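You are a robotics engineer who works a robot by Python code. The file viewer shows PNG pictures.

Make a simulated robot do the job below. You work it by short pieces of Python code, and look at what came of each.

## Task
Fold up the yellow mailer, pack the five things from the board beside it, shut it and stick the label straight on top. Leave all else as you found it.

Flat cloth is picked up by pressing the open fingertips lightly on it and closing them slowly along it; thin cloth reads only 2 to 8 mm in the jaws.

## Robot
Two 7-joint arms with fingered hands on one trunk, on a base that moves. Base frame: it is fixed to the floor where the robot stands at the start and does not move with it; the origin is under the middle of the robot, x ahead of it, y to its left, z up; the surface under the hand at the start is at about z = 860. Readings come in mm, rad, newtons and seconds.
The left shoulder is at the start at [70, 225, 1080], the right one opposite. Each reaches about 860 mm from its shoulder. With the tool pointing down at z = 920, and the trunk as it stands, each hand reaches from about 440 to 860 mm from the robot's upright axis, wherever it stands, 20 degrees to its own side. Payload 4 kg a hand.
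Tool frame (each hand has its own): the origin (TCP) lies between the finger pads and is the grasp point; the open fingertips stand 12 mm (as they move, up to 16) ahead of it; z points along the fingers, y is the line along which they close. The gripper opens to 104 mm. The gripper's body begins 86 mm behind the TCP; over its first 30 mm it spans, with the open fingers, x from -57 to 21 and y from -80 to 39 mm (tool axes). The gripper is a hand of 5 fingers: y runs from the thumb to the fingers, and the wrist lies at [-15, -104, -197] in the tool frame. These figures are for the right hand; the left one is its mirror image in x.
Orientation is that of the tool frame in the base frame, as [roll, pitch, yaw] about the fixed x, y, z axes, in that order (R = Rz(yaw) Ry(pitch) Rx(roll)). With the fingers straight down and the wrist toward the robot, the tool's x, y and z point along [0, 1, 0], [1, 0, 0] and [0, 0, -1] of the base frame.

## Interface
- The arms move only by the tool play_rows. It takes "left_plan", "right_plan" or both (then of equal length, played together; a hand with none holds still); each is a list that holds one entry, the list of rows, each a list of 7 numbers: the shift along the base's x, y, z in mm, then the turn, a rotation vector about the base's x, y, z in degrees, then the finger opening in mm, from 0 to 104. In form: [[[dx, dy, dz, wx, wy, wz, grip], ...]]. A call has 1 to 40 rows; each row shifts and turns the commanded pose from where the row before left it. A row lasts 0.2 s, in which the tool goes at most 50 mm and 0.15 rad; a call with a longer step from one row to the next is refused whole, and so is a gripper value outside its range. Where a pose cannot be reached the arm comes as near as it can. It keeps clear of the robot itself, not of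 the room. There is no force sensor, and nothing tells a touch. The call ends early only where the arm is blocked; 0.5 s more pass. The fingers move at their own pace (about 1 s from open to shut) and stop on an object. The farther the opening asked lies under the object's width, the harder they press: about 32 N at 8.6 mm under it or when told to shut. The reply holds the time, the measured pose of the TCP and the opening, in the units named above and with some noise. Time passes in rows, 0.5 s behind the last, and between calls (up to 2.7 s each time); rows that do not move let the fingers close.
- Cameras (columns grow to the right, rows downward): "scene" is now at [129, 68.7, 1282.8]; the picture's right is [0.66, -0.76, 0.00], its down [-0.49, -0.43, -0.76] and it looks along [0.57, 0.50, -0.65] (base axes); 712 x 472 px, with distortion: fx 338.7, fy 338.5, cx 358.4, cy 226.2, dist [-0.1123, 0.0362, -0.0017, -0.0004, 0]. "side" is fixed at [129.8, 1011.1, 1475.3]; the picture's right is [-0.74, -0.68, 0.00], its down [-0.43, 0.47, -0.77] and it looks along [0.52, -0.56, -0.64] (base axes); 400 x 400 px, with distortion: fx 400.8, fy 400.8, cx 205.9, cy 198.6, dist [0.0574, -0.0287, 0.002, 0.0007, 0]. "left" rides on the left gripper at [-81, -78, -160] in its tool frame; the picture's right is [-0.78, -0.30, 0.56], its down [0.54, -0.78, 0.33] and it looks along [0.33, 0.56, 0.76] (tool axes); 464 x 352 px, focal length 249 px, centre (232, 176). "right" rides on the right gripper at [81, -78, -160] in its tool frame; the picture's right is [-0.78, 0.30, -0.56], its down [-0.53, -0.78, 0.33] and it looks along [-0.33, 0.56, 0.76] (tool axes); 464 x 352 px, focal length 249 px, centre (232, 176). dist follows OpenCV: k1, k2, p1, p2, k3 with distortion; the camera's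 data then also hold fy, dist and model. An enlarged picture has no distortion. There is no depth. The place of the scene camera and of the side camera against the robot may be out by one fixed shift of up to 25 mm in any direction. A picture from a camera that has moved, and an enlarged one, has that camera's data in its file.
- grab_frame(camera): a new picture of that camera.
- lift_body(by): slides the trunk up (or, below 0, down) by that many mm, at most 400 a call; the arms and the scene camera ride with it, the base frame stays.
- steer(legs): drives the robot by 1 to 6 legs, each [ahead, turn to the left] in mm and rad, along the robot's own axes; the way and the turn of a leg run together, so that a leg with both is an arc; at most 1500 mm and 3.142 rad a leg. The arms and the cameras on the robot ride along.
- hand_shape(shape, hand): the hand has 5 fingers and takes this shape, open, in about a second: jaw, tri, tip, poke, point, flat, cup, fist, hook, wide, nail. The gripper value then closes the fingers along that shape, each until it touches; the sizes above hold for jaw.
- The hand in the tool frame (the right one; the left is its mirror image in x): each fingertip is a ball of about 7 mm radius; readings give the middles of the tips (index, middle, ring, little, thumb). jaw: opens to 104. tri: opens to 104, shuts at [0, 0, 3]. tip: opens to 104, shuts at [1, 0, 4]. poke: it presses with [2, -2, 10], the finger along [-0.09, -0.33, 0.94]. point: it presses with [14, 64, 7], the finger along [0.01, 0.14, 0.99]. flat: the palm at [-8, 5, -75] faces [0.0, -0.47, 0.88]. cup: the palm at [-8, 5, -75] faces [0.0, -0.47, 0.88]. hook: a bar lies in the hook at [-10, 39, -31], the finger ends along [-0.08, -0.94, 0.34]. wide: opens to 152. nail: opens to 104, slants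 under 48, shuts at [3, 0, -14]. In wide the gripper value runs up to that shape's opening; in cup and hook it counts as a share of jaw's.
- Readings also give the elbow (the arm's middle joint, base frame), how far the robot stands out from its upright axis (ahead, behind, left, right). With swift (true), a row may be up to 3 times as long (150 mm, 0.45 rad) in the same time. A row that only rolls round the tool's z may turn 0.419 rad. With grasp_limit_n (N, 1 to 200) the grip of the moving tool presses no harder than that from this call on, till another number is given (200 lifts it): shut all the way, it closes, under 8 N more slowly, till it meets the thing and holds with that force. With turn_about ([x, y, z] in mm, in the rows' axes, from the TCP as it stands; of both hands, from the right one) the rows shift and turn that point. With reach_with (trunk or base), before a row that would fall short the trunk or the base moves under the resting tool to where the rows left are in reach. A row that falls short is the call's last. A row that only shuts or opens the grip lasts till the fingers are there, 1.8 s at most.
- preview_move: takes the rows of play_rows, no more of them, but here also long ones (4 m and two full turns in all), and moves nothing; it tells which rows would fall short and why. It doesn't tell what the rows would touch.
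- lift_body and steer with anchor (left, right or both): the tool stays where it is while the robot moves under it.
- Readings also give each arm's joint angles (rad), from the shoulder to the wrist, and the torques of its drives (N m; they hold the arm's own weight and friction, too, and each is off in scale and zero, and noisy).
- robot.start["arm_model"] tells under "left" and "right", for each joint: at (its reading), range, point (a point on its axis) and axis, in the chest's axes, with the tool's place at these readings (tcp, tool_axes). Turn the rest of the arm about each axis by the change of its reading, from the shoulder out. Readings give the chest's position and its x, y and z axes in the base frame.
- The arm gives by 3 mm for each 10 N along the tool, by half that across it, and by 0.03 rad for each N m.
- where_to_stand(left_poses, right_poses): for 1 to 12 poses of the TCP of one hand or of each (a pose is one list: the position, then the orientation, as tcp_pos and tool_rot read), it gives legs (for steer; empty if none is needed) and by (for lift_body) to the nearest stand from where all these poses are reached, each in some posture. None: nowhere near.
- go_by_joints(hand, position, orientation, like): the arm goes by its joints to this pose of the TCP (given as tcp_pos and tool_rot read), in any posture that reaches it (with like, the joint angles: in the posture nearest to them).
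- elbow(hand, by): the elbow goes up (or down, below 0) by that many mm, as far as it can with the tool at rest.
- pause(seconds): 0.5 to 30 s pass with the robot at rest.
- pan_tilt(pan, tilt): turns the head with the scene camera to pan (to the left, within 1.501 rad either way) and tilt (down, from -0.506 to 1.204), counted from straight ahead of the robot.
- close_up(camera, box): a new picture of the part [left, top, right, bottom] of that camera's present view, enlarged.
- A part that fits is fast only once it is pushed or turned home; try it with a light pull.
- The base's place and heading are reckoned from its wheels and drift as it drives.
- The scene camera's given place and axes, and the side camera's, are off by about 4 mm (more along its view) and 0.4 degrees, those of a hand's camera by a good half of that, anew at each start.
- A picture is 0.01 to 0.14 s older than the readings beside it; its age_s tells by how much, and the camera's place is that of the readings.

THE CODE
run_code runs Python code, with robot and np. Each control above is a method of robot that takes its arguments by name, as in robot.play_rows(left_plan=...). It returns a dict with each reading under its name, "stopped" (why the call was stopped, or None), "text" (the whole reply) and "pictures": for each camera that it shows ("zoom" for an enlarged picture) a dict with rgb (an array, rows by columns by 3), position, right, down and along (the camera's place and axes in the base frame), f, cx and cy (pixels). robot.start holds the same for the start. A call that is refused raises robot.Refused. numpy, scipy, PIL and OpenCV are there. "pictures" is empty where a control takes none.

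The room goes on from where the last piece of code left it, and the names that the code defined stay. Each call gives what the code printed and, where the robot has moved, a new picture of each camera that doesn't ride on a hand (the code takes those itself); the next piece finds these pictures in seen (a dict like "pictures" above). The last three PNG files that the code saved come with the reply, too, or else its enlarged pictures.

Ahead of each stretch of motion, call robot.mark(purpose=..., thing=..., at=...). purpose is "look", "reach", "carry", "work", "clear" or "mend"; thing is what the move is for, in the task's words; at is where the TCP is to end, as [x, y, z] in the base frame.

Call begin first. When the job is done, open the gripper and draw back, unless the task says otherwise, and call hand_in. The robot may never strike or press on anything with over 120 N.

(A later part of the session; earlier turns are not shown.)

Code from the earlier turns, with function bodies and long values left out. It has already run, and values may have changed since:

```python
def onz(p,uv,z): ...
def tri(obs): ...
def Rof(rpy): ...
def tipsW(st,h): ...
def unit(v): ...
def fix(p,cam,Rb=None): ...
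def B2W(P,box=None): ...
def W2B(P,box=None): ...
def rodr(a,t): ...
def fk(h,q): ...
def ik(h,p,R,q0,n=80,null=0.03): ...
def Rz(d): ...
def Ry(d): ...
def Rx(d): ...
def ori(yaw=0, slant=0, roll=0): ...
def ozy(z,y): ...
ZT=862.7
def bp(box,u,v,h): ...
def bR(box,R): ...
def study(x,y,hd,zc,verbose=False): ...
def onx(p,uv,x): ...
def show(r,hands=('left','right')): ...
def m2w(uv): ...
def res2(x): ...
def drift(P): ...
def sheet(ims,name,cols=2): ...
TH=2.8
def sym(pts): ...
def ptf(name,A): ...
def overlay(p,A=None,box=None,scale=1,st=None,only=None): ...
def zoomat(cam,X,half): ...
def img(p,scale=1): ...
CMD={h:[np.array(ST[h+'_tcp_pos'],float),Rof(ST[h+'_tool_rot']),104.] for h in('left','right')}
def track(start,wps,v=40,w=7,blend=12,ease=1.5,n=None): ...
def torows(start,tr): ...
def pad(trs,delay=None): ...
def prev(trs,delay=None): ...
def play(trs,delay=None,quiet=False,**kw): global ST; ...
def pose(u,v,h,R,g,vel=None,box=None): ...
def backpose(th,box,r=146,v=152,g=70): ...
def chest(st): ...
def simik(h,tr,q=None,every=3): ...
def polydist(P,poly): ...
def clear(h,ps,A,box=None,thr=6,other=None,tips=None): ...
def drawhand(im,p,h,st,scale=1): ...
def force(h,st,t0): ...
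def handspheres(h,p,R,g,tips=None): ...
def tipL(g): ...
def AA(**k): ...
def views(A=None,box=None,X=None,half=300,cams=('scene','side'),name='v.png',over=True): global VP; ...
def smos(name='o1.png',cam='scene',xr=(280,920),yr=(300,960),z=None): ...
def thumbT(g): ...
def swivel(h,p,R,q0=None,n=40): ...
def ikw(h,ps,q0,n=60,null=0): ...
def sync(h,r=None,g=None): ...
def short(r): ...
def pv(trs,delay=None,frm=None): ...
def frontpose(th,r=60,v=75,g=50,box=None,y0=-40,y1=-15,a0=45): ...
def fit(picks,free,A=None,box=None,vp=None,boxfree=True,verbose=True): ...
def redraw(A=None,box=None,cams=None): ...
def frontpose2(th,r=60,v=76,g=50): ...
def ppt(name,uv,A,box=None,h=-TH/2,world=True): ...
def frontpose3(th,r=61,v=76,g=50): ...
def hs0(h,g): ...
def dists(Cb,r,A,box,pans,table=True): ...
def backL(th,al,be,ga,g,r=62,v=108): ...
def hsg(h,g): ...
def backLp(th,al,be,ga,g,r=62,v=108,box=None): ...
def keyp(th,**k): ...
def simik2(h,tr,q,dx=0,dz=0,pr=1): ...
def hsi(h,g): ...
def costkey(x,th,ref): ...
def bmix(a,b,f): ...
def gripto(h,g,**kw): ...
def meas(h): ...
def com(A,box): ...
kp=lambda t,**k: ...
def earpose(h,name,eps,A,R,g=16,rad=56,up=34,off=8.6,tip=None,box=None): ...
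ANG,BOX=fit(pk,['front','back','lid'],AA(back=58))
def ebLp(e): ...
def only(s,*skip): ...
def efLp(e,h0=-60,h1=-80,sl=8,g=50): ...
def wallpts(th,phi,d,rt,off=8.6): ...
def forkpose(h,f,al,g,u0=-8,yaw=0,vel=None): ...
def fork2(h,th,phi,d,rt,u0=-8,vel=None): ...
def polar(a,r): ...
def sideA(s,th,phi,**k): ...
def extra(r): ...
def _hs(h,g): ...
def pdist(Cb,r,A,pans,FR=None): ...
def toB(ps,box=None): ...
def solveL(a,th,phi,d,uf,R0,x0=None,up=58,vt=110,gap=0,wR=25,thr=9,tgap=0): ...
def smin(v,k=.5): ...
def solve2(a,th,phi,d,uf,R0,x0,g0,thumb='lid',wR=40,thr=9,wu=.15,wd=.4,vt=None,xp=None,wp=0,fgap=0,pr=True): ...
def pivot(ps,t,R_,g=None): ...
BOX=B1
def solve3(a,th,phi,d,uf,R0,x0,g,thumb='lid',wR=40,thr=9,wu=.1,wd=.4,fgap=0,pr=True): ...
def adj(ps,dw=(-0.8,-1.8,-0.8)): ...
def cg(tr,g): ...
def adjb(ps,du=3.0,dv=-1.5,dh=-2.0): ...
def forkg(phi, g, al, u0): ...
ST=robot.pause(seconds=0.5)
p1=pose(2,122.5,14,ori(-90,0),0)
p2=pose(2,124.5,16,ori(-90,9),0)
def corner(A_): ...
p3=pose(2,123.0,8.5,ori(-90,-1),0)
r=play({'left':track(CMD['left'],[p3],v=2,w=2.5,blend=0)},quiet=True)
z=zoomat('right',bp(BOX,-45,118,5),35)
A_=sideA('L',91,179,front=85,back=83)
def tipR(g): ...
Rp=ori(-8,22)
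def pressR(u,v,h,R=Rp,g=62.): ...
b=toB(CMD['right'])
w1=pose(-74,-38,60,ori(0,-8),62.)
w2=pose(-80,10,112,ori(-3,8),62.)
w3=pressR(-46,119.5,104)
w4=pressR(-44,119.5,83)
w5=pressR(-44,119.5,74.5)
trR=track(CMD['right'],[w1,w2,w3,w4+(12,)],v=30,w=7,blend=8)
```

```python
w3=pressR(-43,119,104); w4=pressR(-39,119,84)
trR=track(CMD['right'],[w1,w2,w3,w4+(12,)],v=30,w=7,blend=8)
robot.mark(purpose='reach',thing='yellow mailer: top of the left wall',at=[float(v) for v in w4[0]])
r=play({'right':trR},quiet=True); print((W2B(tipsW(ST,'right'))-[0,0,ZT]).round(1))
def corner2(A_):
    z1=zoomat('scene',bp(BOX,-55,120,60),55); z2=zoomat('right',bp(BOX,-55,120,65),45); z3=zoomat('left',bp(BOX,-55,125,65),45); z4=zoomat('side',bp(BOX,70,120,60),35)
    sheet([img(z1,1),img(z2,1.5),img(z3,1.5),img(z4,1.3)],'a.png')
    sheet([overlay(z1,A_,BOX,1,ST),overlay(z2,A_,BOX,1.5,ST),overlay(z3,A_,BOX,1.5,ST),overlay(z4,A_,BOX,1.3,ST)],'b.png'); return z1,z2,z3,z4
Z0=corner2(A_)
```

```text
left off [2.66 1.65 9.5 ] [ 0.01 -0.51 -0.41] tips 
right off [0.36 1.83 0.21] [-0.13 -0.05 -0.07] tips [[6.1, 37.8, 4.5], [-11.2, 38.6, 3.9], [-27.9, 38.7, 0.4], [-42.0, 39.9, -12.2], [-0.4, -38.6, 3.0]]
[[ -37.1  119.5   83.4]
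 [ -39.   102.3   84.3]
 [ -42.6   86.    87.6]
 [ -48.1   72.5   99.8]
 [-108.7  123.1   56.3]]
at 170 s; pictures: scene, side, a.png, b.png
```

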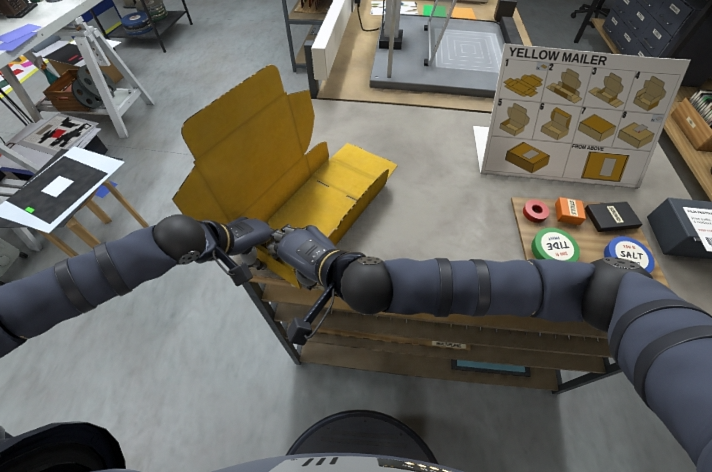

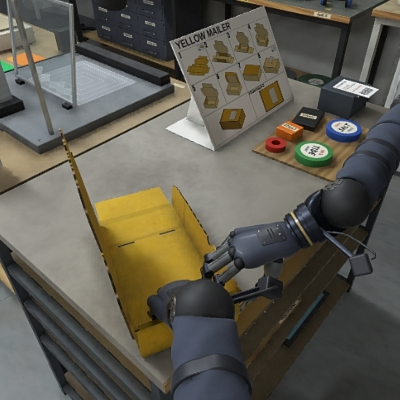

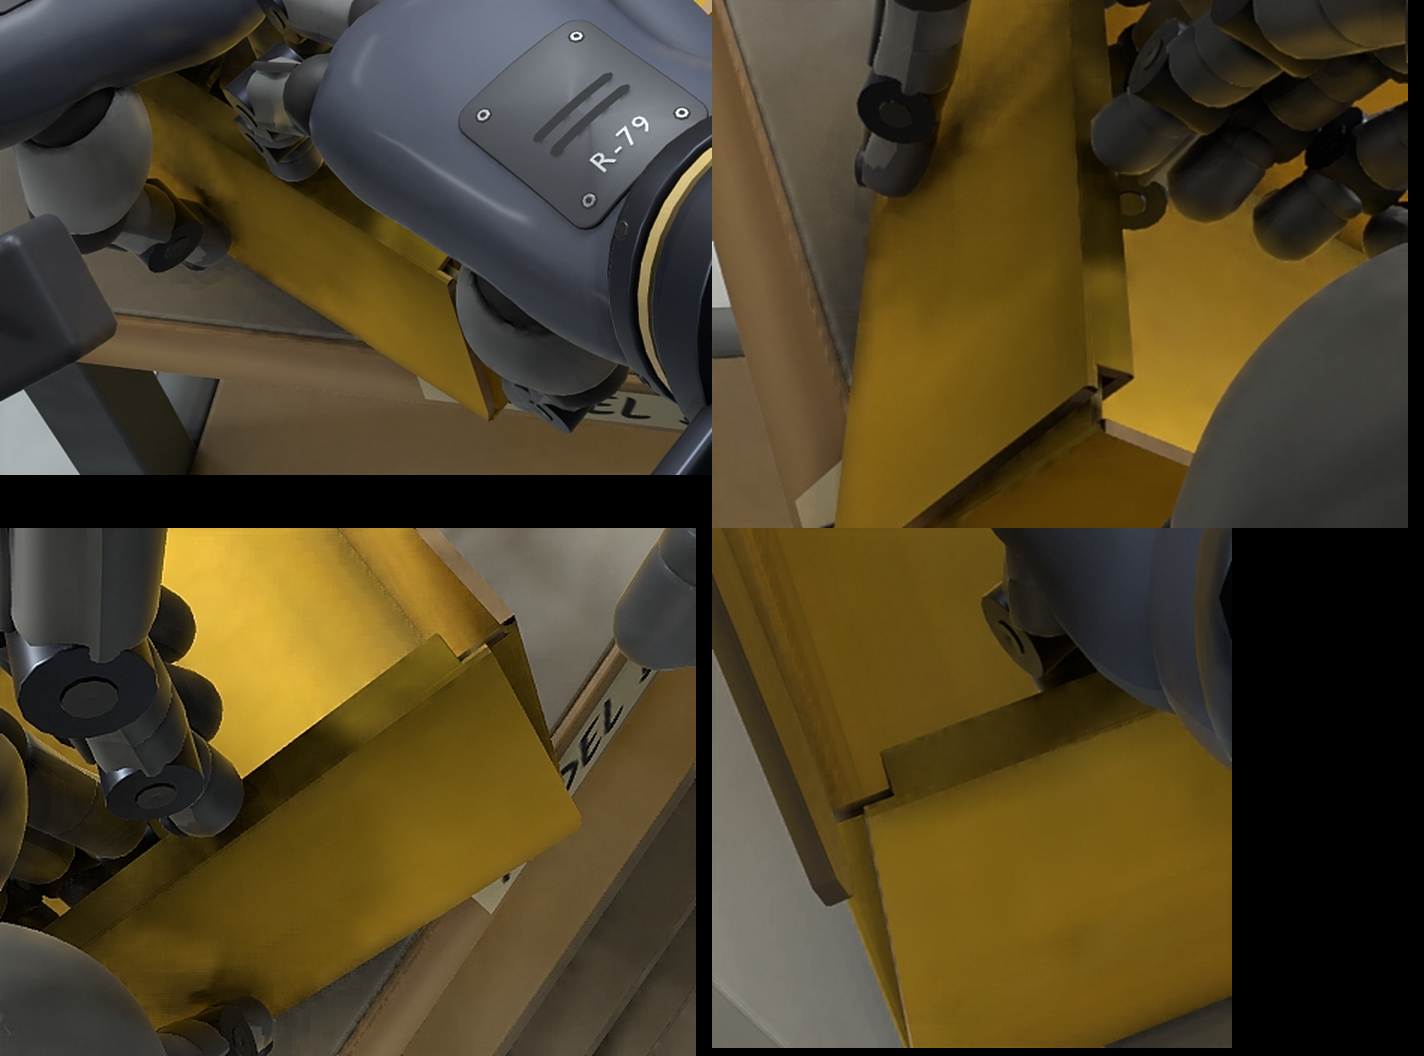

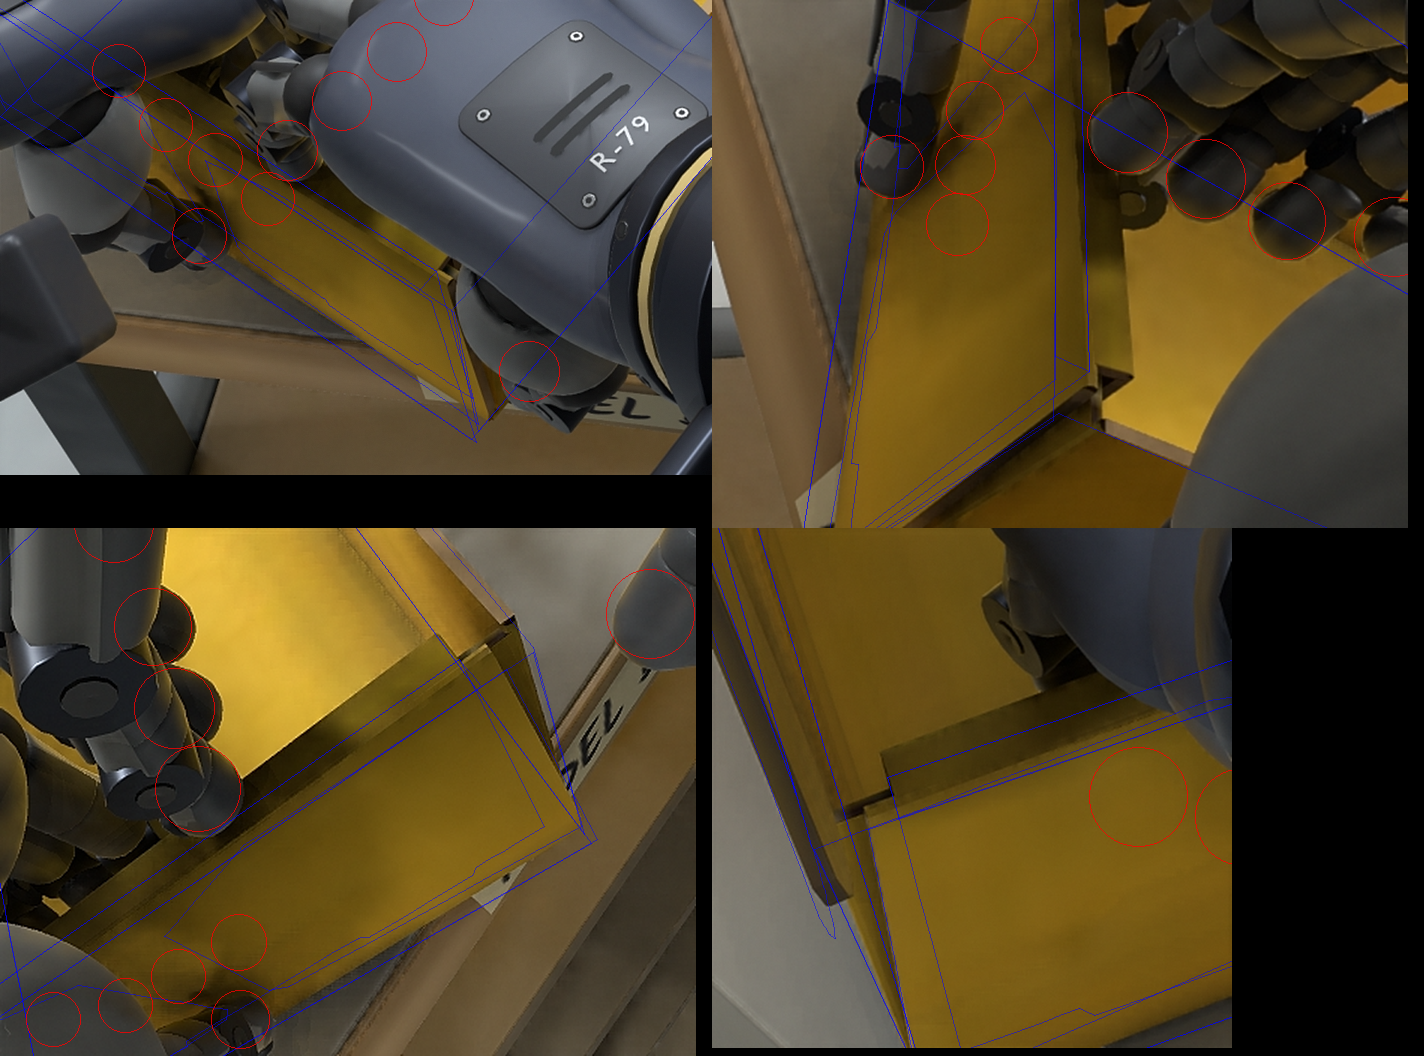

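```python
def T2(obs):
    o=tri(obs); X=o[0] if isinstance(o,tuple) else o
    print((W2B(X)-[0,0,ZT]).round(1),o[1] if isinstance(o,tuple) else ''); return X
f=lambda x,y:(x/1.5,y/1.5)
T2([(Z0[1],f(421,378)),(Z0[2],f(440,106))]);T2([(Z0[1],f(385,364)),(Z0[2],f(461,131))]);T2([(Z0[1],f(381,386)),(Z0[2],f(487,117))]);T2([(Z0[1],f(416,132)),(Z0[2],f(200,265))]);
```

```text
[-81.4 114.9  74.5] [0.7758896136461164, 0.7758896136460242]
[-81.6 121.5  74.4] [0.5186033117277884, 0.5186033117278347]
[-85.7 122.1  74.2] [0.42887804244944056, 0.4288780424495187]
[-36.9 119.8  83.2] [0.37292416832895176, 0.3729241683287962]
at 170 s; pictures: none, as the robot has not moved
```

```python
w5=pressR(-39,116.8,82); w6=pressR(-39,116.8,73.5)
robot.mark(purpose='work',thing='yellow mailer: press the top of the left wall down',at=[float(v) for v in w6[0]])
tr=track(CMD['right'],[w5,w6],v=3,blend=0)
r=play({'right':tr,'left':[tuple(CMD['left'])]*len(tr)},grasp_limit_n=16,quiet=True); print(extra(r)); print((W2B(tipsW(ST,'right'))-[0,0,ZT]).round(1)); print((W2B(tipsW(ST,'left'))-[0,0,ZT]).round(1))
Z1=corner2(A_)
```

```text
left off [1.56 0.95 6.  ] [ 0.11 -0.43 -0.41] tips [[-4.6, 10.8, 3.3], [10.2, 10.5, 2.9], [27.4, 10.2, -1.0], [42.0, 11.4, -12.7], [-1.0, -9.5, 1.2]]
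right off [-0.82  1.38  4.21] [ 0.84 -0.77 -0.07] tips [[6.6, 40.1, 3.5], [-11.2, 38.6, 3.9], [-27.9, 38.7, 0.4], [-42.0, 39.9, -12.2], [-0.4, -38.6, 3.0]]
["left joints allow a turn about the tool's z of: [3.491, -1.047]", "right joints allow a turn about the tool's z of: [1.222, -1.92]"]
[[ -36.4  118.5   79.5]
 [ -40.2  101.    78.6]
 [ -43.8   84.7   81.9]
 [ -49.5   71.3   94. ]
 [-109.3  121.7   49.1]]
[[ -1.1 111.3  11.1]
 [ 13.7 111.5  11.5]
 [ 30.9 111.6  15.5]
 [ 45.4 110.2  27.3]
 [  2.6 131.5  13.4]]
at 172 s; pictures: scene, side, a.png, b.png
```

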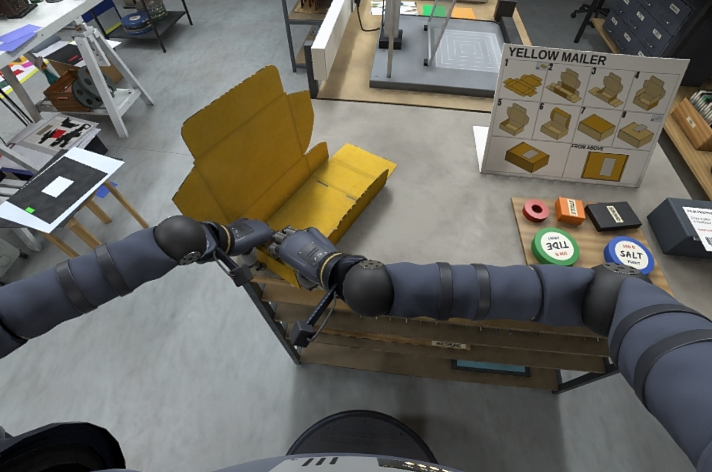

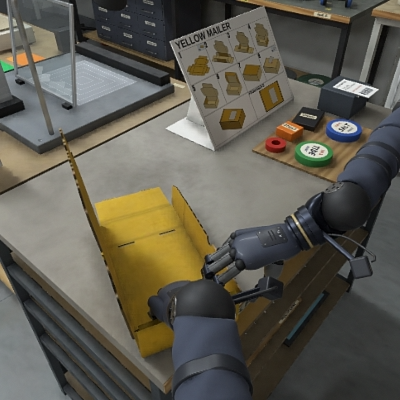

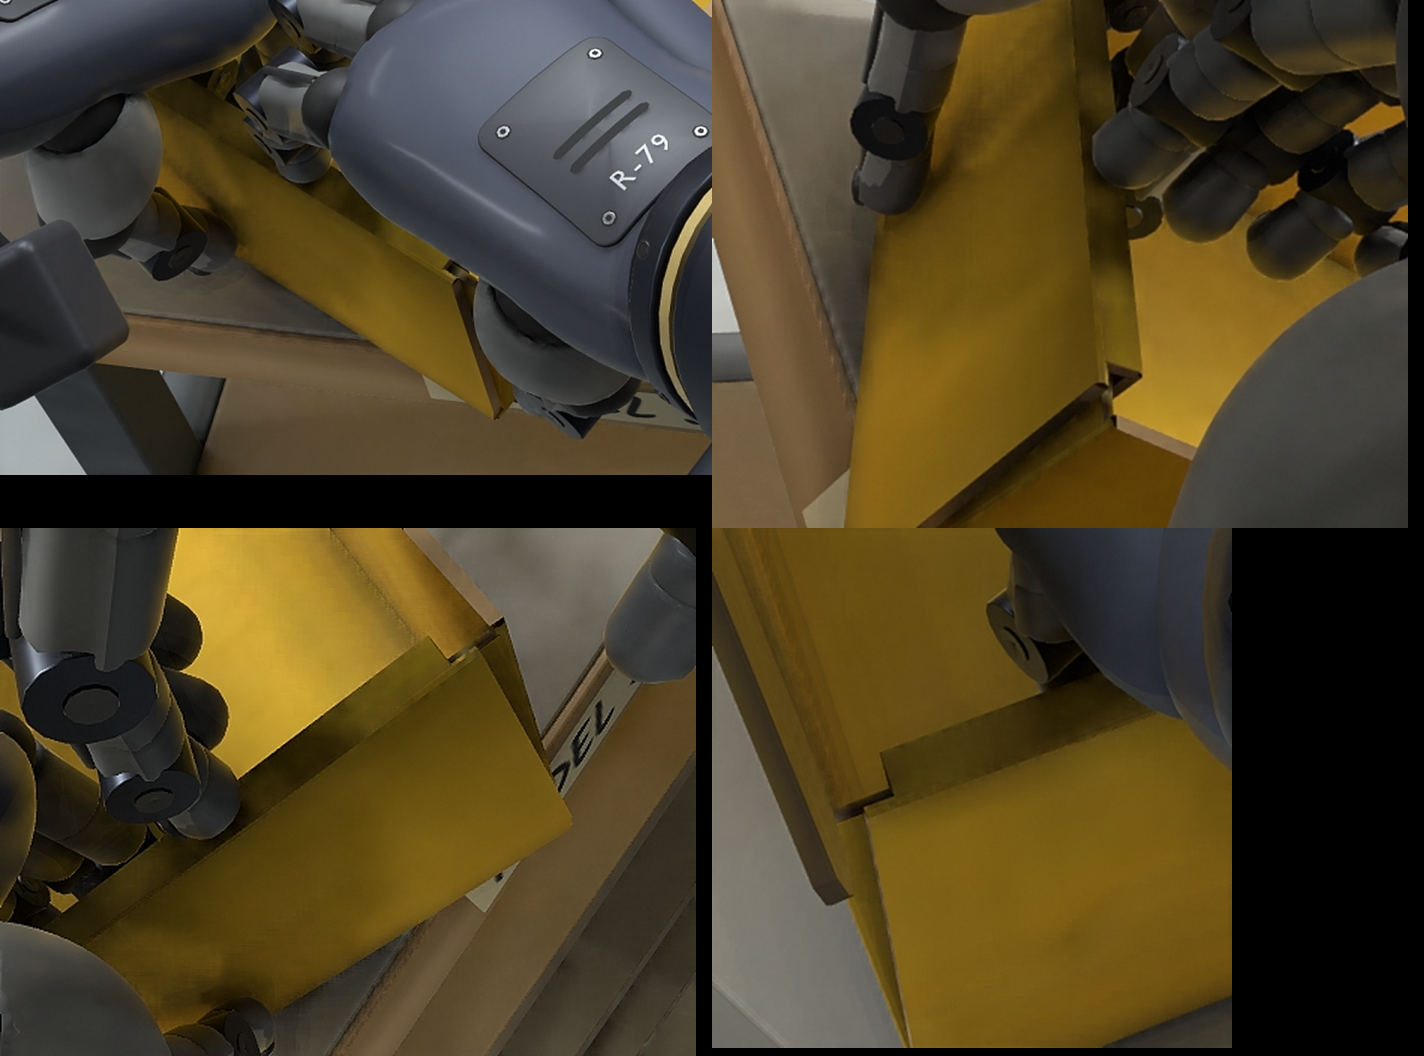

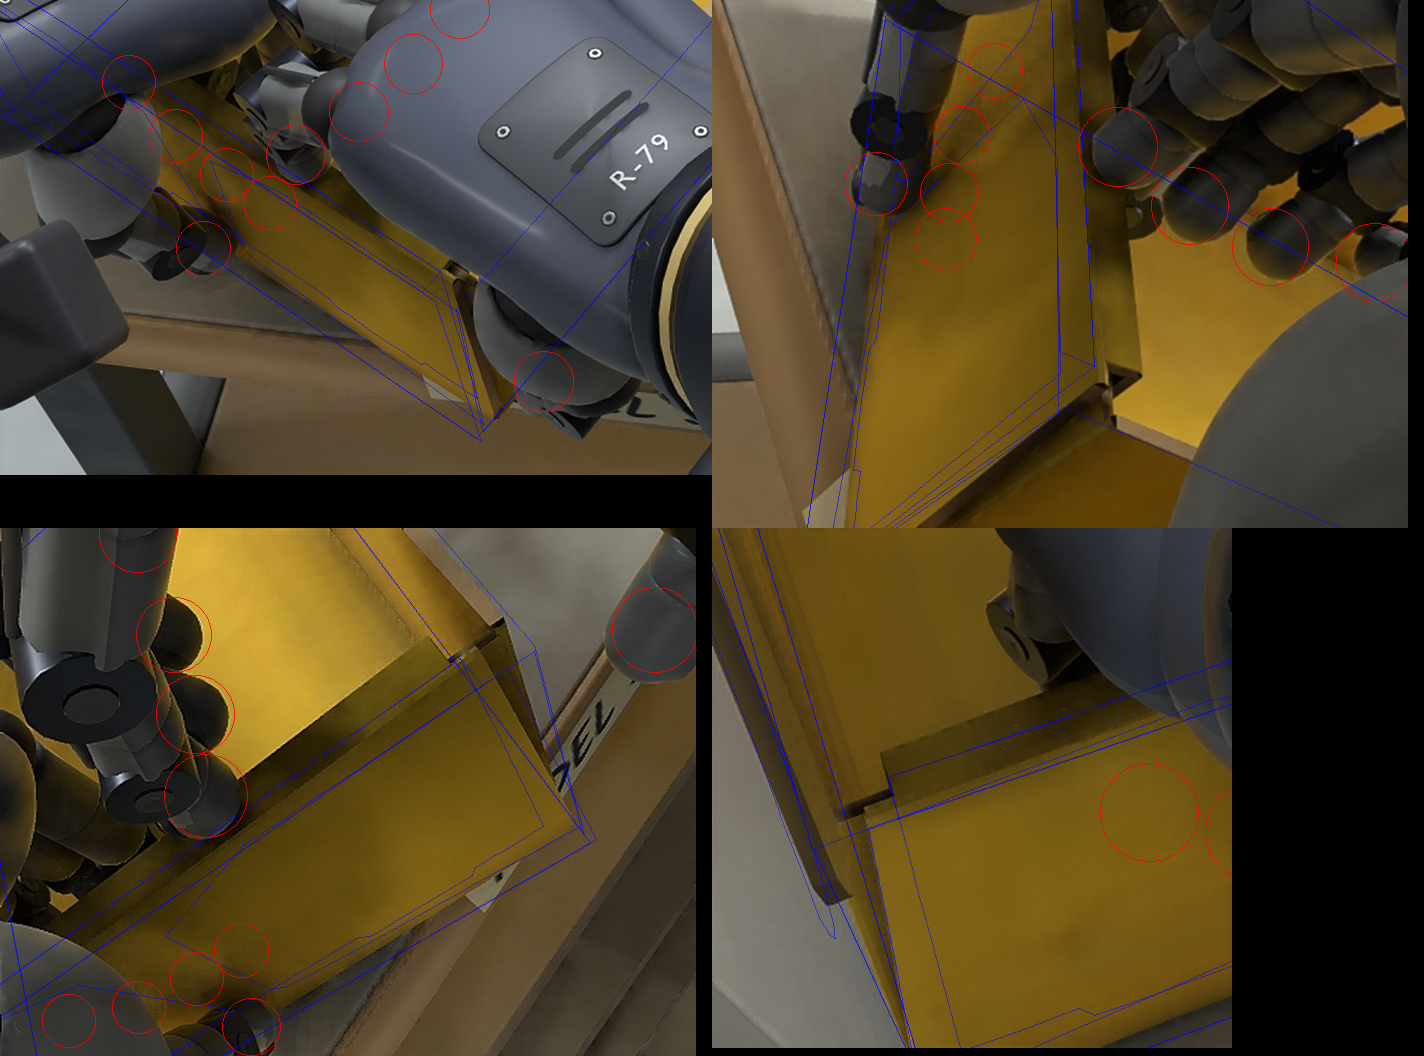

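```python
w7=pressR(-39,116.8,69.5)
r=play({'right':track(CMD['right'],[w7],v=2.5,blend=0)},quiet=True)
z=zoomat('side',bp(BOX,70,120,60),35)
d=np.abs(z['rgb'].astype(float)-Z1[3]['rgb'].astype(float)).mean(-1); print('side diff',d.mean(),np.percentile(d,99))
wA=pressR(-48,112,112); wB=pose(-110,-70,125,ori(12,12),62.)
trR=track(CMD['right'],[wA+(14,),wB],v=35,w=7,blend=8)
print([clear('right',t,A_,thr=6,other=meas('left')) for t in trR[2:]])
pL=pose(2,121.5,16,ori(-90,0),26.)
trL=cg(track(CMD['left'],[pL],v=4,blend=0),26)
if pv({'right':trR,'left':trL},delay={'left':3}):
    robot.mark(purpose='clear',thing='yellow mailer: let go of the left wall to check the tabs',at=[float(v) for v in wB[0]])
    r=play({'right':trR,'left':trL},delay={'left':3},quiet=True,grasp_limit_n=200); print(r['left_grip_width'],extra(r)); print((W2B(tipsW(ST,'left'))-[0,0,ZT]).round(1))
    z1=zoomat('scene',bp(BOX,-55,120,60),55); z2=zoomat('right',bp(BOX,-35,118,20),55); z3=zoomat('left',bp(BOX,-55,125,65),45); z4=zoomat('right',bp(BOX,30,118,20),55)
    sheet([img(z1,1),img(z2,1.5),img(z3,1.5),img(z4,1.5)],'a.png')
```

```text
left off [1.36 0.95 5.6 ] [ 0.11 -0.43 -0.41] tips 
right off [-0.82  1.28  8.21] [ 1.36 -0.91  0.15] tips [[6.1, 38.5, 3.7], [-11.2, 38.6, 3.9], [-27.9, 38.7, 0.4], [-42.6, 41.1, -11.7], [-0.4, -38.6, 3.0]]
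side diff 1.4151520833333333 12.0
['OTHER palm/indextip:23.2', 'OTHER palm/indextip:26.1', '', '', '', '', '', '']
10 rows; every row is in reach left 
left off [0.9  1.31 0.3 ] [ 0.14  0.16 -0.29] tips [[-7.1, 19.7, 3.9], [10.7, 20.7, 4.7], [27.1, 20.9, 1.1], [42.9, 23.3, -11.9], [-0.2, -21.4, 3.0]]
right off [-2.18  1.11 -0.4 ] [-0.1   0.03  0.09] tips [[5.7, 37.7, 4.1], [-11.2, 38.6, 3.9], [-27.9, 38.7, 0.4], [-42.6, 41.1, -11.7], [-0.4, -38.6, 3.0]]
26.7 ["left joints allow a turn about the tool's z of: [3.491, -2.094]", "right joints allow a turn about the tool's z of: [3.316, -2.967]"]
[[ -3.6 101.6  12.3]
 [ 14.2 100.5  11.5]
 [ 30.6 100.2  15.2]
 [ 46.3  97.7  28.2]
 [  3.5 142.7  13.4]]
at 177 s; pictures: scene, side, a.png
```

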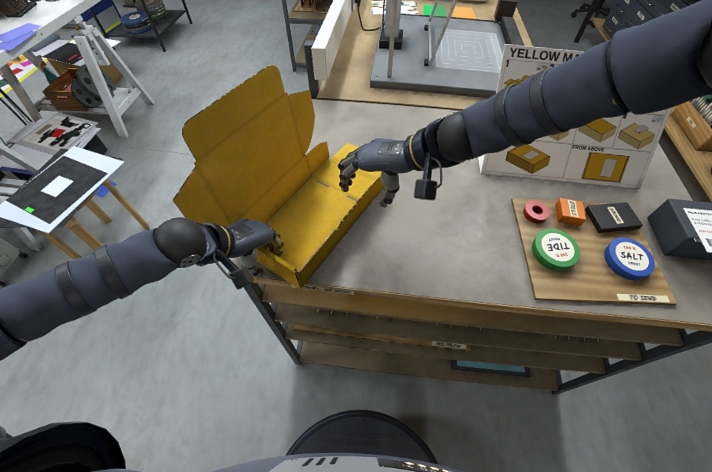

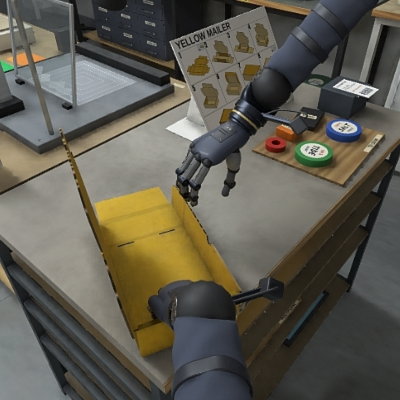

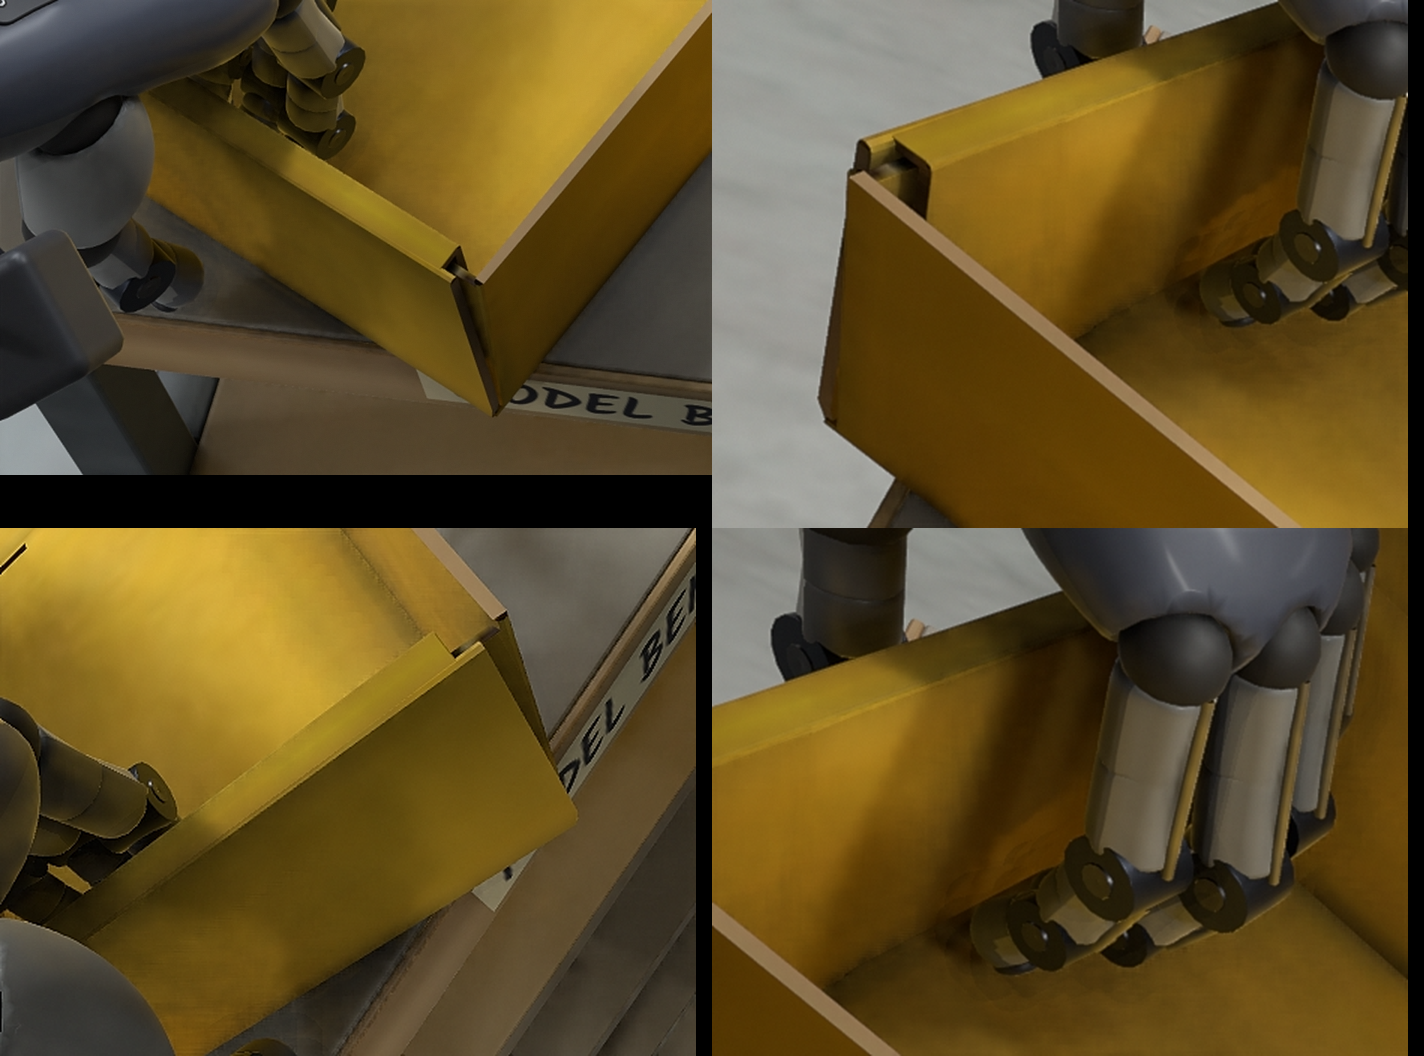

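```python
views(ANG,BOX,X=bp(BOX,0,-20,60),half=270,cams=('scene','side'))
```

```text
at 177 s; pictures: scene_v.png, side_v.png
```

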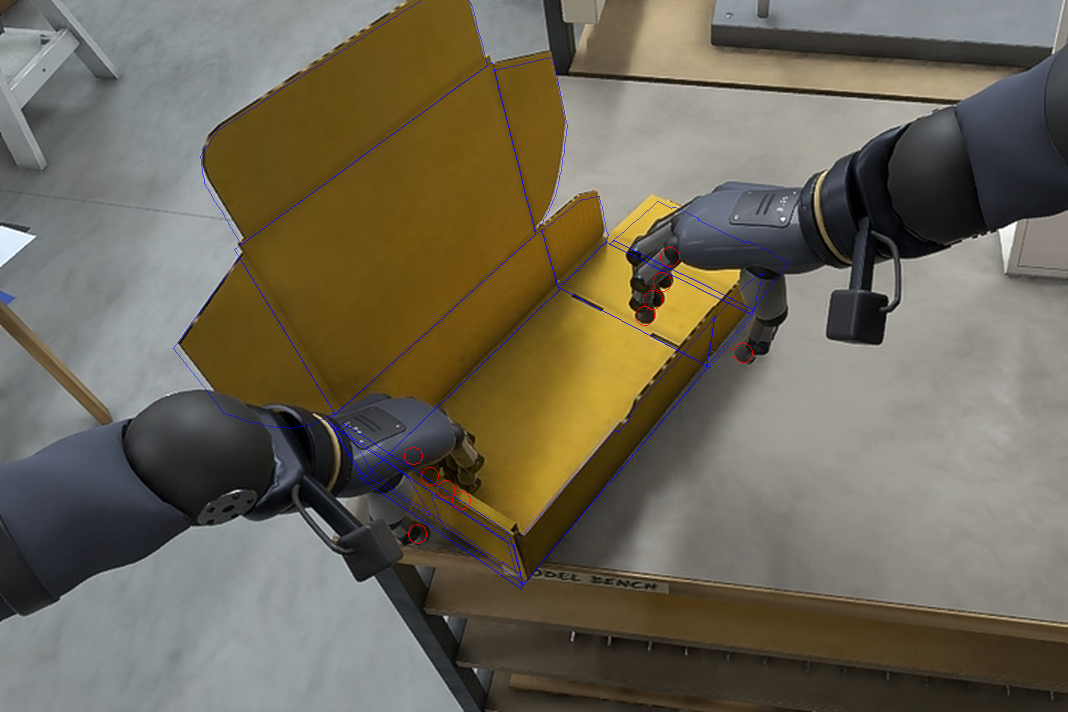

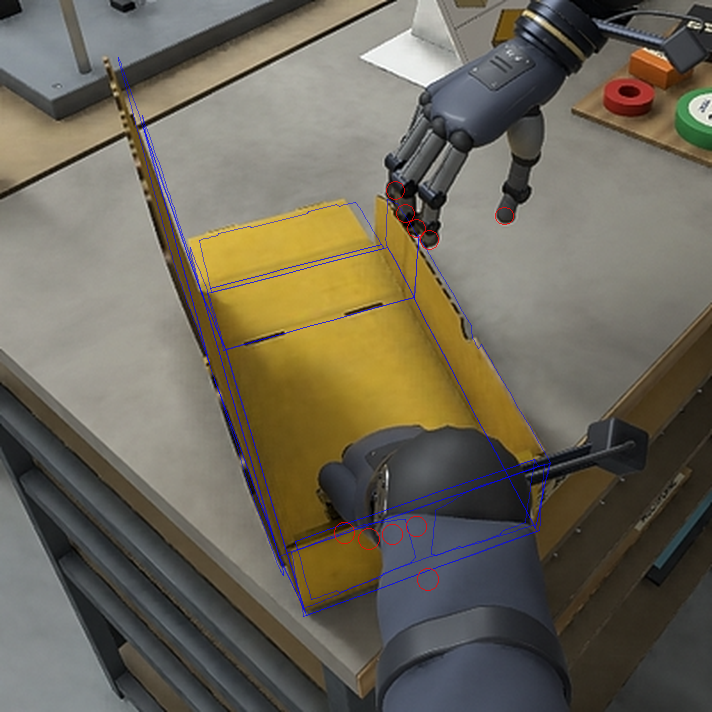

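```python
picks=[('scene',(652,195),'inR',(78.4,-280)),('scene',(596,190),'ebR',(139.4,-205.4)),('scene',(525,533),'front',(-157.6,126)),('scene',(179,343),'flL',(293.3,181.4)),('scene',(551,52),'flR',(293.3,-181.4)),('scene',(523,580),'outL',(-85.8,128.5),-2.8),
('side',(189,240),'inR',(78.4,-280)),('side',(345,199),'inR',(-78.4,-280)),('side',(378,197),'efR',(-139.4,-205.4)),('side',(305,611),'outL',(85.8,128.5),-2.8),('side',(106,57),'tuck',(390,-91))]
A1,B1=fit(picks,['front','back','lid'],ANG,BOX); ANG.update(A1); BOX=B1
BT=dict(c=np.array([468.,590.]),yaw=np.radians(-22.))
print(toB(meas('left'))[0])
def slideL(B0,B1,n,u=2,v=125.2,h=16,R=None,g=0.):
    R=ori(-90,0) if R is None else R; P0=bp(B0,u,v,h);P1=bp(B1,u,v,h); out=[];bs=[]
    for f in np.linspace(0,1,n+1)[1:]:
        yw=B0['yaw']*(1-f)+B1['yaw']*f; P=P0*(1-f)+P1*f; c=P[:2]-(Rz(np.degrees(yw))@[u,v,0])[:2]; b=dict(c=c,yaw=yw); bs.append(b); out.append(pose(u,v,h,R,g,box=b))
    return out,bs
o,bs=slideL(BOX,BT,6)
for b in bs: print(b['c'].round(),np.degrees(b['yaw']).round(),'com',com(ANG,b)[0].round(),'tip',ppt('inR',[(78.4,-280),(-78.4,-280)],ANG,b)[:,:2].round().tolist())
simik2('left',o,np.array(ST['left_joint angles']))
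```

```text
box [503.73 700.89] 65.42 {'front': 83.5, 'back': 83.0, 'lid': 2.3} res mm [1.2  0.37 2.77 0.58 1.18 3.3  0.97 0.73 1.54 2.74 1.27]
[  2.51 128.19  16.3 ]
[508. 666.] 51.0 com [536. 684. 932.] tip [[774.0, 550.0], [675.0, 428.0]]
[505. 636.] 36.0 com [538. 646. 932.] tip [[734.0, 457.0], [608.0, 364.0]]
[498. 613.] 22.0 com [532. 615. 932.] tip [[675.0, 382.0], [529.0, 324.0]]
[488. 597.] 7.0 com [522. 591. 932.] tip [[601.0, 329.0], [445.0, 310.0]]
[478. 590.] -7.0 com [508. 575. 932.] tip [[519.0, 302.0], [364.0, 322.0]]
[468. 590.] -22.0 com [494. 568. 932.] tip [[436.0, 301.0], [290.0, 360.0]]
   0 [ 0.53  0.99 -0.98  1.86  0.98 -0.75  0.  ] 0.0 0.65 elbow [  95. 1003. 1140.]
   1 [ 0.64  0.92 -1.02  1.71  1.3  -0.81 -0.46] 0.0 0.81 elbow [ 123.  991. 1137.]
   2 [ 0.7   0.81 -0.99  1.53  1.5  -0.97 -0.86] 0.0 0.99 elbow [ 154.  967. 1127.]
   3 [ 0.79  0.68 -0.98  1.32  1.59 -1.16 -1.19] 0.0 0.85 elbow [ 189.  937. 1121.]
   4 [ 0.9   0.54 -1.02  1.07  1.65 -1.34 -1.49] 0.0 0.67 elbow [ 230.  900. 1129.]
   5 [ 1.03  0.37 -1.1   0.74  1.69 -1.5  -1.81] 0.0 0.51 elbow [ 273.  851. 1148.]
at 177 s; pictures: none, as the robot has not moved
```

```python
pc=pose(2,126.0,16,ori(-90,0),0.)
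o,bs=slideL(BOX,BT,12,v=126.0)
BT2=dict(c=BT['c'],yaw=BT['yaw']-np.radians(3))
o[-1]=(o[-1][0],Rz(-3)@o[-1][1],0.)
trS=track(pc,o,v=14,w=5,blend=2,ease=2.5)
trL=[pc]*4+trS
RE=ori(25,0)
def tiltR(R,a): return Rx(a)@R      # a>0: wrist to the right (-v), in the box frame
hov=pose(-140,-180,95,tiltR(ori(25,5),12),0.,box=BT)
trR=track(CMD['right'],[(np.array([420,500,1010.]),Rz(-35)@CMD['right'][1],30.),hov],v=22,w=6,blend=15)
print(len(trL),len(trR),hov[1][:,2])
P=pad({'left':trL,'right':trR})
for i in range(0,len(P['left']),2):
    pl=P['left'][i]; yw=np.arctan2(pl[1][1,0],pl[1][0,0]); b=dict(c=pl[0][:2]-(Rz(np.degrees(yw))@[2,126,0])[:2],yaw=yw)
    print(i,np.degrees(yw).round(),clear('right',P['right'][i],ANG,b,thr=25,other=pl))
pv({'left':trL,'right':trR})
```

```text
25 15 [ 0.16  0.2  -0.97]
0 65.0 
2 65.0 
4 64.0 
6 57.0 
8 47.0 
10 37.0 
12 28.0 
14 18.0 
16 8.0 
18 -2.0 
20 -12.0 
22 -21.0 
24 -25.0 
25 rows; right hand would fall short: row 15 (row 15: the arm would meet the robot's body; short by 5.0 mm and 0.017 rad; the last pose is in reach with the trunk moved by 50.0 mm; with reach_with the robot looks for a place from which the rows are in reach) left
at 177 s; pictures: scene, side
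```

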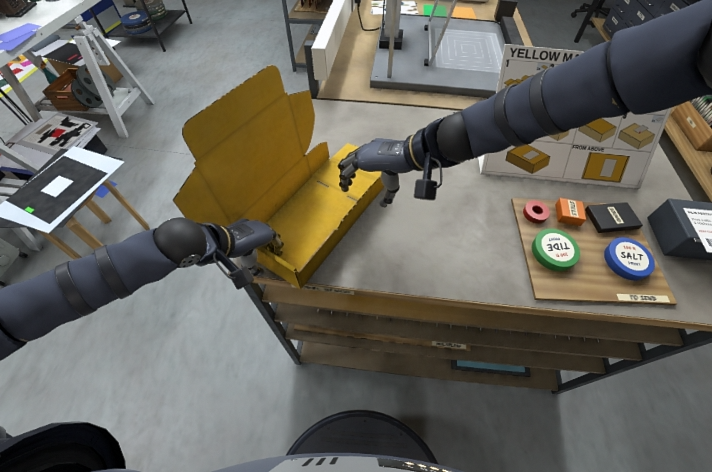

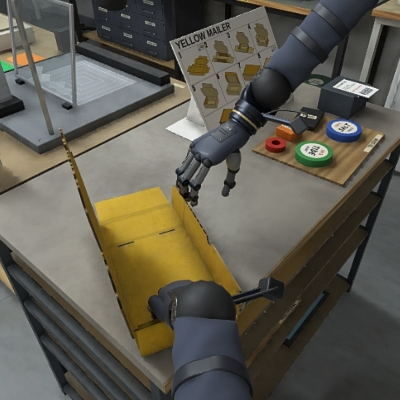

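```python
from scipy.optimize import brentq
def earB(name,eps,R,A,rad=55,up=50,g=0.,gap=0,box=None,h='right',pr=False):
    """closed hand on the ear's outer face; returns the pose"""
    s=1 if name[-1]=='L' else -1; su=1 if name[1]=='b' else -1; a=dict(A); a[name]=eps
    Rp_,tp=ptf(name,a); N,C0,r,T0=_hs(h,g); C0=C0@R.T; ctr=R@np.array([-6 if h=='right' else 6,0,3.])
    def P(sv): return Rp_@np.array([su*(84.3+up),s*(125.4+rad),-TH/2-sv])+tp-ctr
    def dist(sv): return pdist(C0+P(sv),r,a,[name])[name].min()-gap
    sv=70
    while dist(sv)>0.05 and sv>0: sv-=max(0.05,dist(sv))
    p=P(sv); D=pdist(C0+p,r,a,[name])[name]; i=D.argmin(); q=(C0[i]+p-tp)@Rp_
    ps=pose(*p,R,g,box=box)
    if pr: print(name,eps,p.round(),N[i],'up %.0f rad %.0f'%(abs(q[0])-84.3,abs(q[1])-125.4),'|',only(clear(h,ps,a,box,thr=10),name))
    return ps
def efR(e,**k): return earB('efR',e,tiltR(ori(np.interp(e,[0,135],[55,65]),0),np.interp(e,[0,135],[0,5])),ANG,rad=np.interp(e,[0,60,135],[52,52,55]),up=50,**k)
def ebR(e,**k): return earB('ebR',e,tiltR(ori(np.interp(e,[0,60,135],[35,45,45]),np.interp(e,[0,60,135],[0,5,10])),np.interp(e,[0,60,135],[30,22,5])),AA(efR=78),rad=np.interp(e,[0,60,135],[60,55,52]),up=50,**k)
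E=[0,20,45,70,95,115,133]
pf_=[efR(e,box=BT,pr=True) for e in E]; pb_=[ebR(e,box=BT,pr=True) for e in E]
hov=pose(-135,-185,100,ori(55,0),0.,box=BT)
trR=track(CMD['right'],[hov],v=22,w=6,blend=15)
t2=track(hov,pf_+[pose(20,-150,62,tiltR(ori(50,0),15),0.,box=BT),pose(75,-240,62,tiltR(ori(35,0),30),0.,box=BT),pose(125,-225,56,tiltR(ori(35,0),30),0.,box=BT)]+pb_,v=30)
pv({'right':trR+t2})
```

```text
efR 0 [-149. -174.   45.] little up 73 rad 54 | 
efR 20 [-120. -187.   48.] ring up 74 rad 54 | 
efR 45 [ -86. -187.   52.] middle up 73 rad 53 | 
efR 70 [ -58. -174.   56.] index up 75 rad 48 | 
efR 95 [ -39. -152.   58.] index up 70 rad 58 | 
efR 115 [ -34. -127.   58.] index up 64 rad 63 | 
efR 133 [ -38. -104.   58.] index up 64 rad 69 | 
ebR 0 [ 122. -183.   49.] thumb up 60 rad 78 | 
ebR 20 [  91. -186.   52.] thumb up 59 rad 84 | 
ebR 45 [  61. -176.   56.] indextip up 55 rad 50 | flR/index:7.2 flR/middle:8.3
ebR 70 [  43. -163.   58.] index up 71 rad 47 | flR/ring:9.6 flR/middle:9.8
ebR 95 [  31. -144.   59.] index up 70 rad 53 | 
ebR 115 [  27. -124.   59.] index up 69 rad 59 | 
ebR 133 [  31. -104.   58.] middle up 68 rad 47 | lid/little:9.4 flR/little:8.1
38 rows; every row is in reach right
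at 177 s; pictures: scene, side
```

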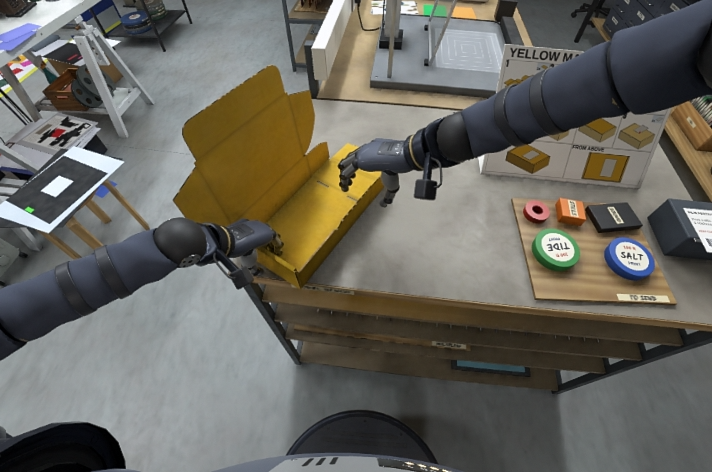

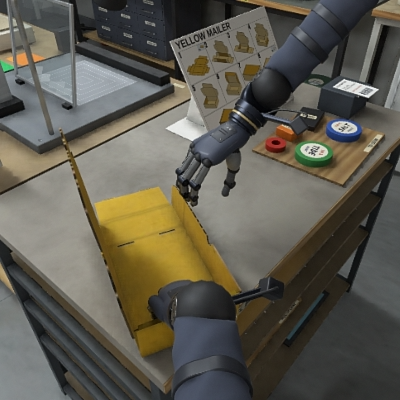

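```python
def earT(name,eps,R,A,tip,rad=55,up=50,g=50.,box=None,h='right',pr=False,gap=0):
    s=1 if name[-1]=='L' else -1; su=1 if name[1]=='b' else -1; a=dict(A); a[name]=eps
    Rp_,tp=ptf(name,a); N,C0,r,T0=_hs(h,g); C0=C0@R.T; ctr=R@T0[tip]
    def P(sv): return Rp_@np.array([su*(84.3+up),s*(125.4+rad),-TH/2-sv])+tp-ctr
    def dist(sv): return pdist(C0+P(sv),r,a,[name])[name].min()-gap
    sv=16+gap
    while dist(sv)>0.05 and sv>0: sv-=max(0.05,dist(sv))
    p=P(sv); D=pdist(C0+p,r,a,[name])[name]; i=D.argmin(); q=(C0[i]+p-tp)@Rp_
    ps=pose(*p,R,g,box=box)
    if pr: print(name,eps,p.round(),N[i],'sv %.0f up %.0f rad %.0f'%(sv,abs(q[0])-84.3,abs(q[1])-125.4),'|',only(clear(h,ps,a,box,thr=10),name))
    return ps
def ebR(e,**k): return earT('ebR',e,tiltR(ori(np.interp(e,[0,60,135],[12,15,15]),np.interp(e,[0,60,135],[8,12,22])),np.interp(e,[0,60,135],[30,26,20])),ANG,0,rad=np.interp(e,[0,60,135],[60,58,58]),up=48,**k)
def efR(e,**k): return earT('efR',e,tiltR(ori(np.interp(e,[0,135],[55,80]),np.interp(e,[0,135],[4,8])),0),AA(ebR=78),4,rad=60,up=46,**k)
pb_=[ebR(e,box=BT,pr=True) for e in E]; pf_=[efR(e,box=BT,pr=True) for e in E]
hov=pose(60,-265,85,tiltR(ori(12,8),30),50.,box=BT)
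trR=track(CMD['right'],[(np.array([480,450,1010.]),Rz(-35)@CMD['right'][1],56.),hov],v=22,w=6,blend=15)
t2=track(hov,[ebR(0,box=BT,gap=8)]+pb_+[pose(-20,-130,100,ori(35,10),50.,box=BT),pose(-85,-160,100,ori(55,4),50.,box=BT),efR(0,box=BT,gap=8)]+pf_,v=30)
print(len(trR),len(t2)); pv({'right':trR+t2})
P=pad({'left':trL,'right':trR})
for i in range(0,len(P['left']),2):
    pl=P['left'][i]; yw=np.arctan2(pl[1][1,0],pl[1][0,0]); b=dict(c=pl[0][:2]-(Rz(np.degrees(yw))@[2,126,0])[:2],yaw=yw)
    print(i,np.degrees(yw).round(),clear('right',P['right'][i],ANG,b,thr=25,other=pl))
```

```text
ebR 0 [  68. -196.   38.] indextip sv 8 up 48 rad 60 | 
ebR 20 [  48. -195.   40.] indextip sv 8 up 48 rad 59 | 
ebR 45 [  25. -184.   42.] indextip sv 8 up 48 rad 58 | 
ebR 70 [  10. -164.   43.] indextip sv 8 up 48 rad 58 | 
ebR 95 [   3. -139.   43.] indextip sv 8 up 48 rad 58 | 
ebR 115 [   6. -119.   41.] indextip sv 8 up 48 rad 58 | 
ebR 133 [  14. -102.   39.] indextip sv 8 up 48 rad 58 | 
efR 0 [ -80. -159.   49.] thumbtip sv 9 up 46 rad 60 | 
efR 20 [ -60. -157.   52.] thumbtip sv 9 up 46 rad 60 | 
efR 45 [ -39. -145.   55.] thumbtip sv 9 up 46 rad 60 | ebR/littletip:1.9 ebR/ringtip:9.9
efR 70 [ -24. -124.   57.] thumbtip sv 9 up 46 rad 60 | 
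efR 95 [-20. -98.  58.] thumbtip sv 9 up 46 rad 60 | 
efR 115 [-24. -77.  58.] thumbtip sv 9 up 46 rad 60 | 
efR 133 [-34. -59.  58.] thumbtip sv 9 up 46 rad 60 | 
17 24
41 rows; every row is in reach right 
0 65.0 
2 65.0 
4 64.0 
6 57.0 
8 47.0 
10 37.0 
12 28.0 
14 18.0 
16 8.0 
18 -2.0 
20 -12.0 
22 -21.0 
24 -25.0
at 177 s; pictures: scene, side
```

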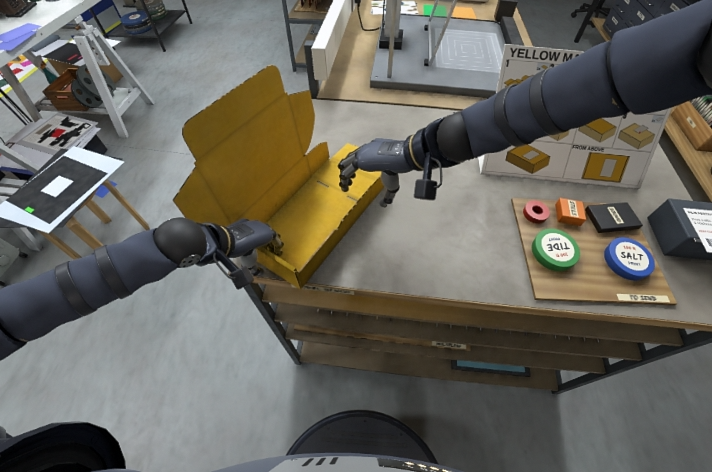

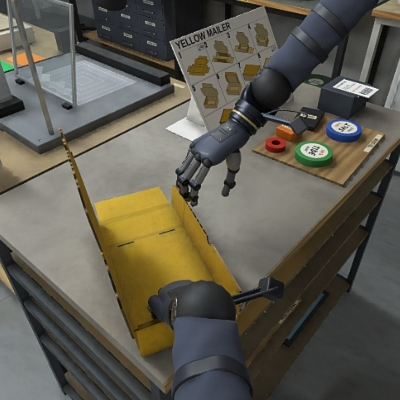

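```python
trR=cg(trR[:4],62)+cg(trR[4:],50)
if pv({'left':trL,'right':trR}):
    robot.mark(purpose='carry',thing='yellow mailer: turn it so that the right wall overhangs the table edge',at=[float(v) for v in trL[-1][0]])
    r=play({'left':trL,'right':trR})
    views(ANG,BT,X=bp(BT,0,-40,60),half=270,cams=('scene','side'))
```

```text
25 rows; every row is in reach left 
t 182.7 stopped: None base [-39.2, 498.2, 0.075] chest z 1300.4
left [518.5, 709.0, 879.7] [3.139, 0.0, -0.438] grip 1.5 jaw 
   q [1.047, 0.344, -1.093, 0.691, 1.672, -1.543, -1.876] tau [20.04, 1.22, 6.74, 2.8, 0.83, -0.42, -0.05] elbow [275.9, 845.5, 1149.6]
right [422.5, 322.3, 946.5] [2.882, -0.506, 1.429] grip 50.2 jaw 
   q [0.894, 1.216, -1.691, 2.257, -0.274, -0.935, 2.285] tau [9.85, 5.26, 4.45, 3.96, -0.89, -0.21, -0.06] elbow [162.7, -14.4, 1212.7]
left off [1.45 2.92 1.  ] [-0.13  0.06 -0.1 ] tips [[-4.8, 8.4, 4.0], [12.3, 5.4, 2.3], [26.6, 1.7, -2.2], [42.2, 4.3, -12.3], [-0.8, -10.6, 2.3]]
right off [-1.86  0.48 -1.2 ] [-0.29  0.02  0.07] tips [[5.4, 32.2, 3.8], [-10.9, 32.4, 4.3], [-27.4, 32.9, 0.6], [-41.9, 34.9, -11.4], [0.3, -33.3, 2.9]]
at 183 s; pictures: scene, side, scene_v.png, side_v.png
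```

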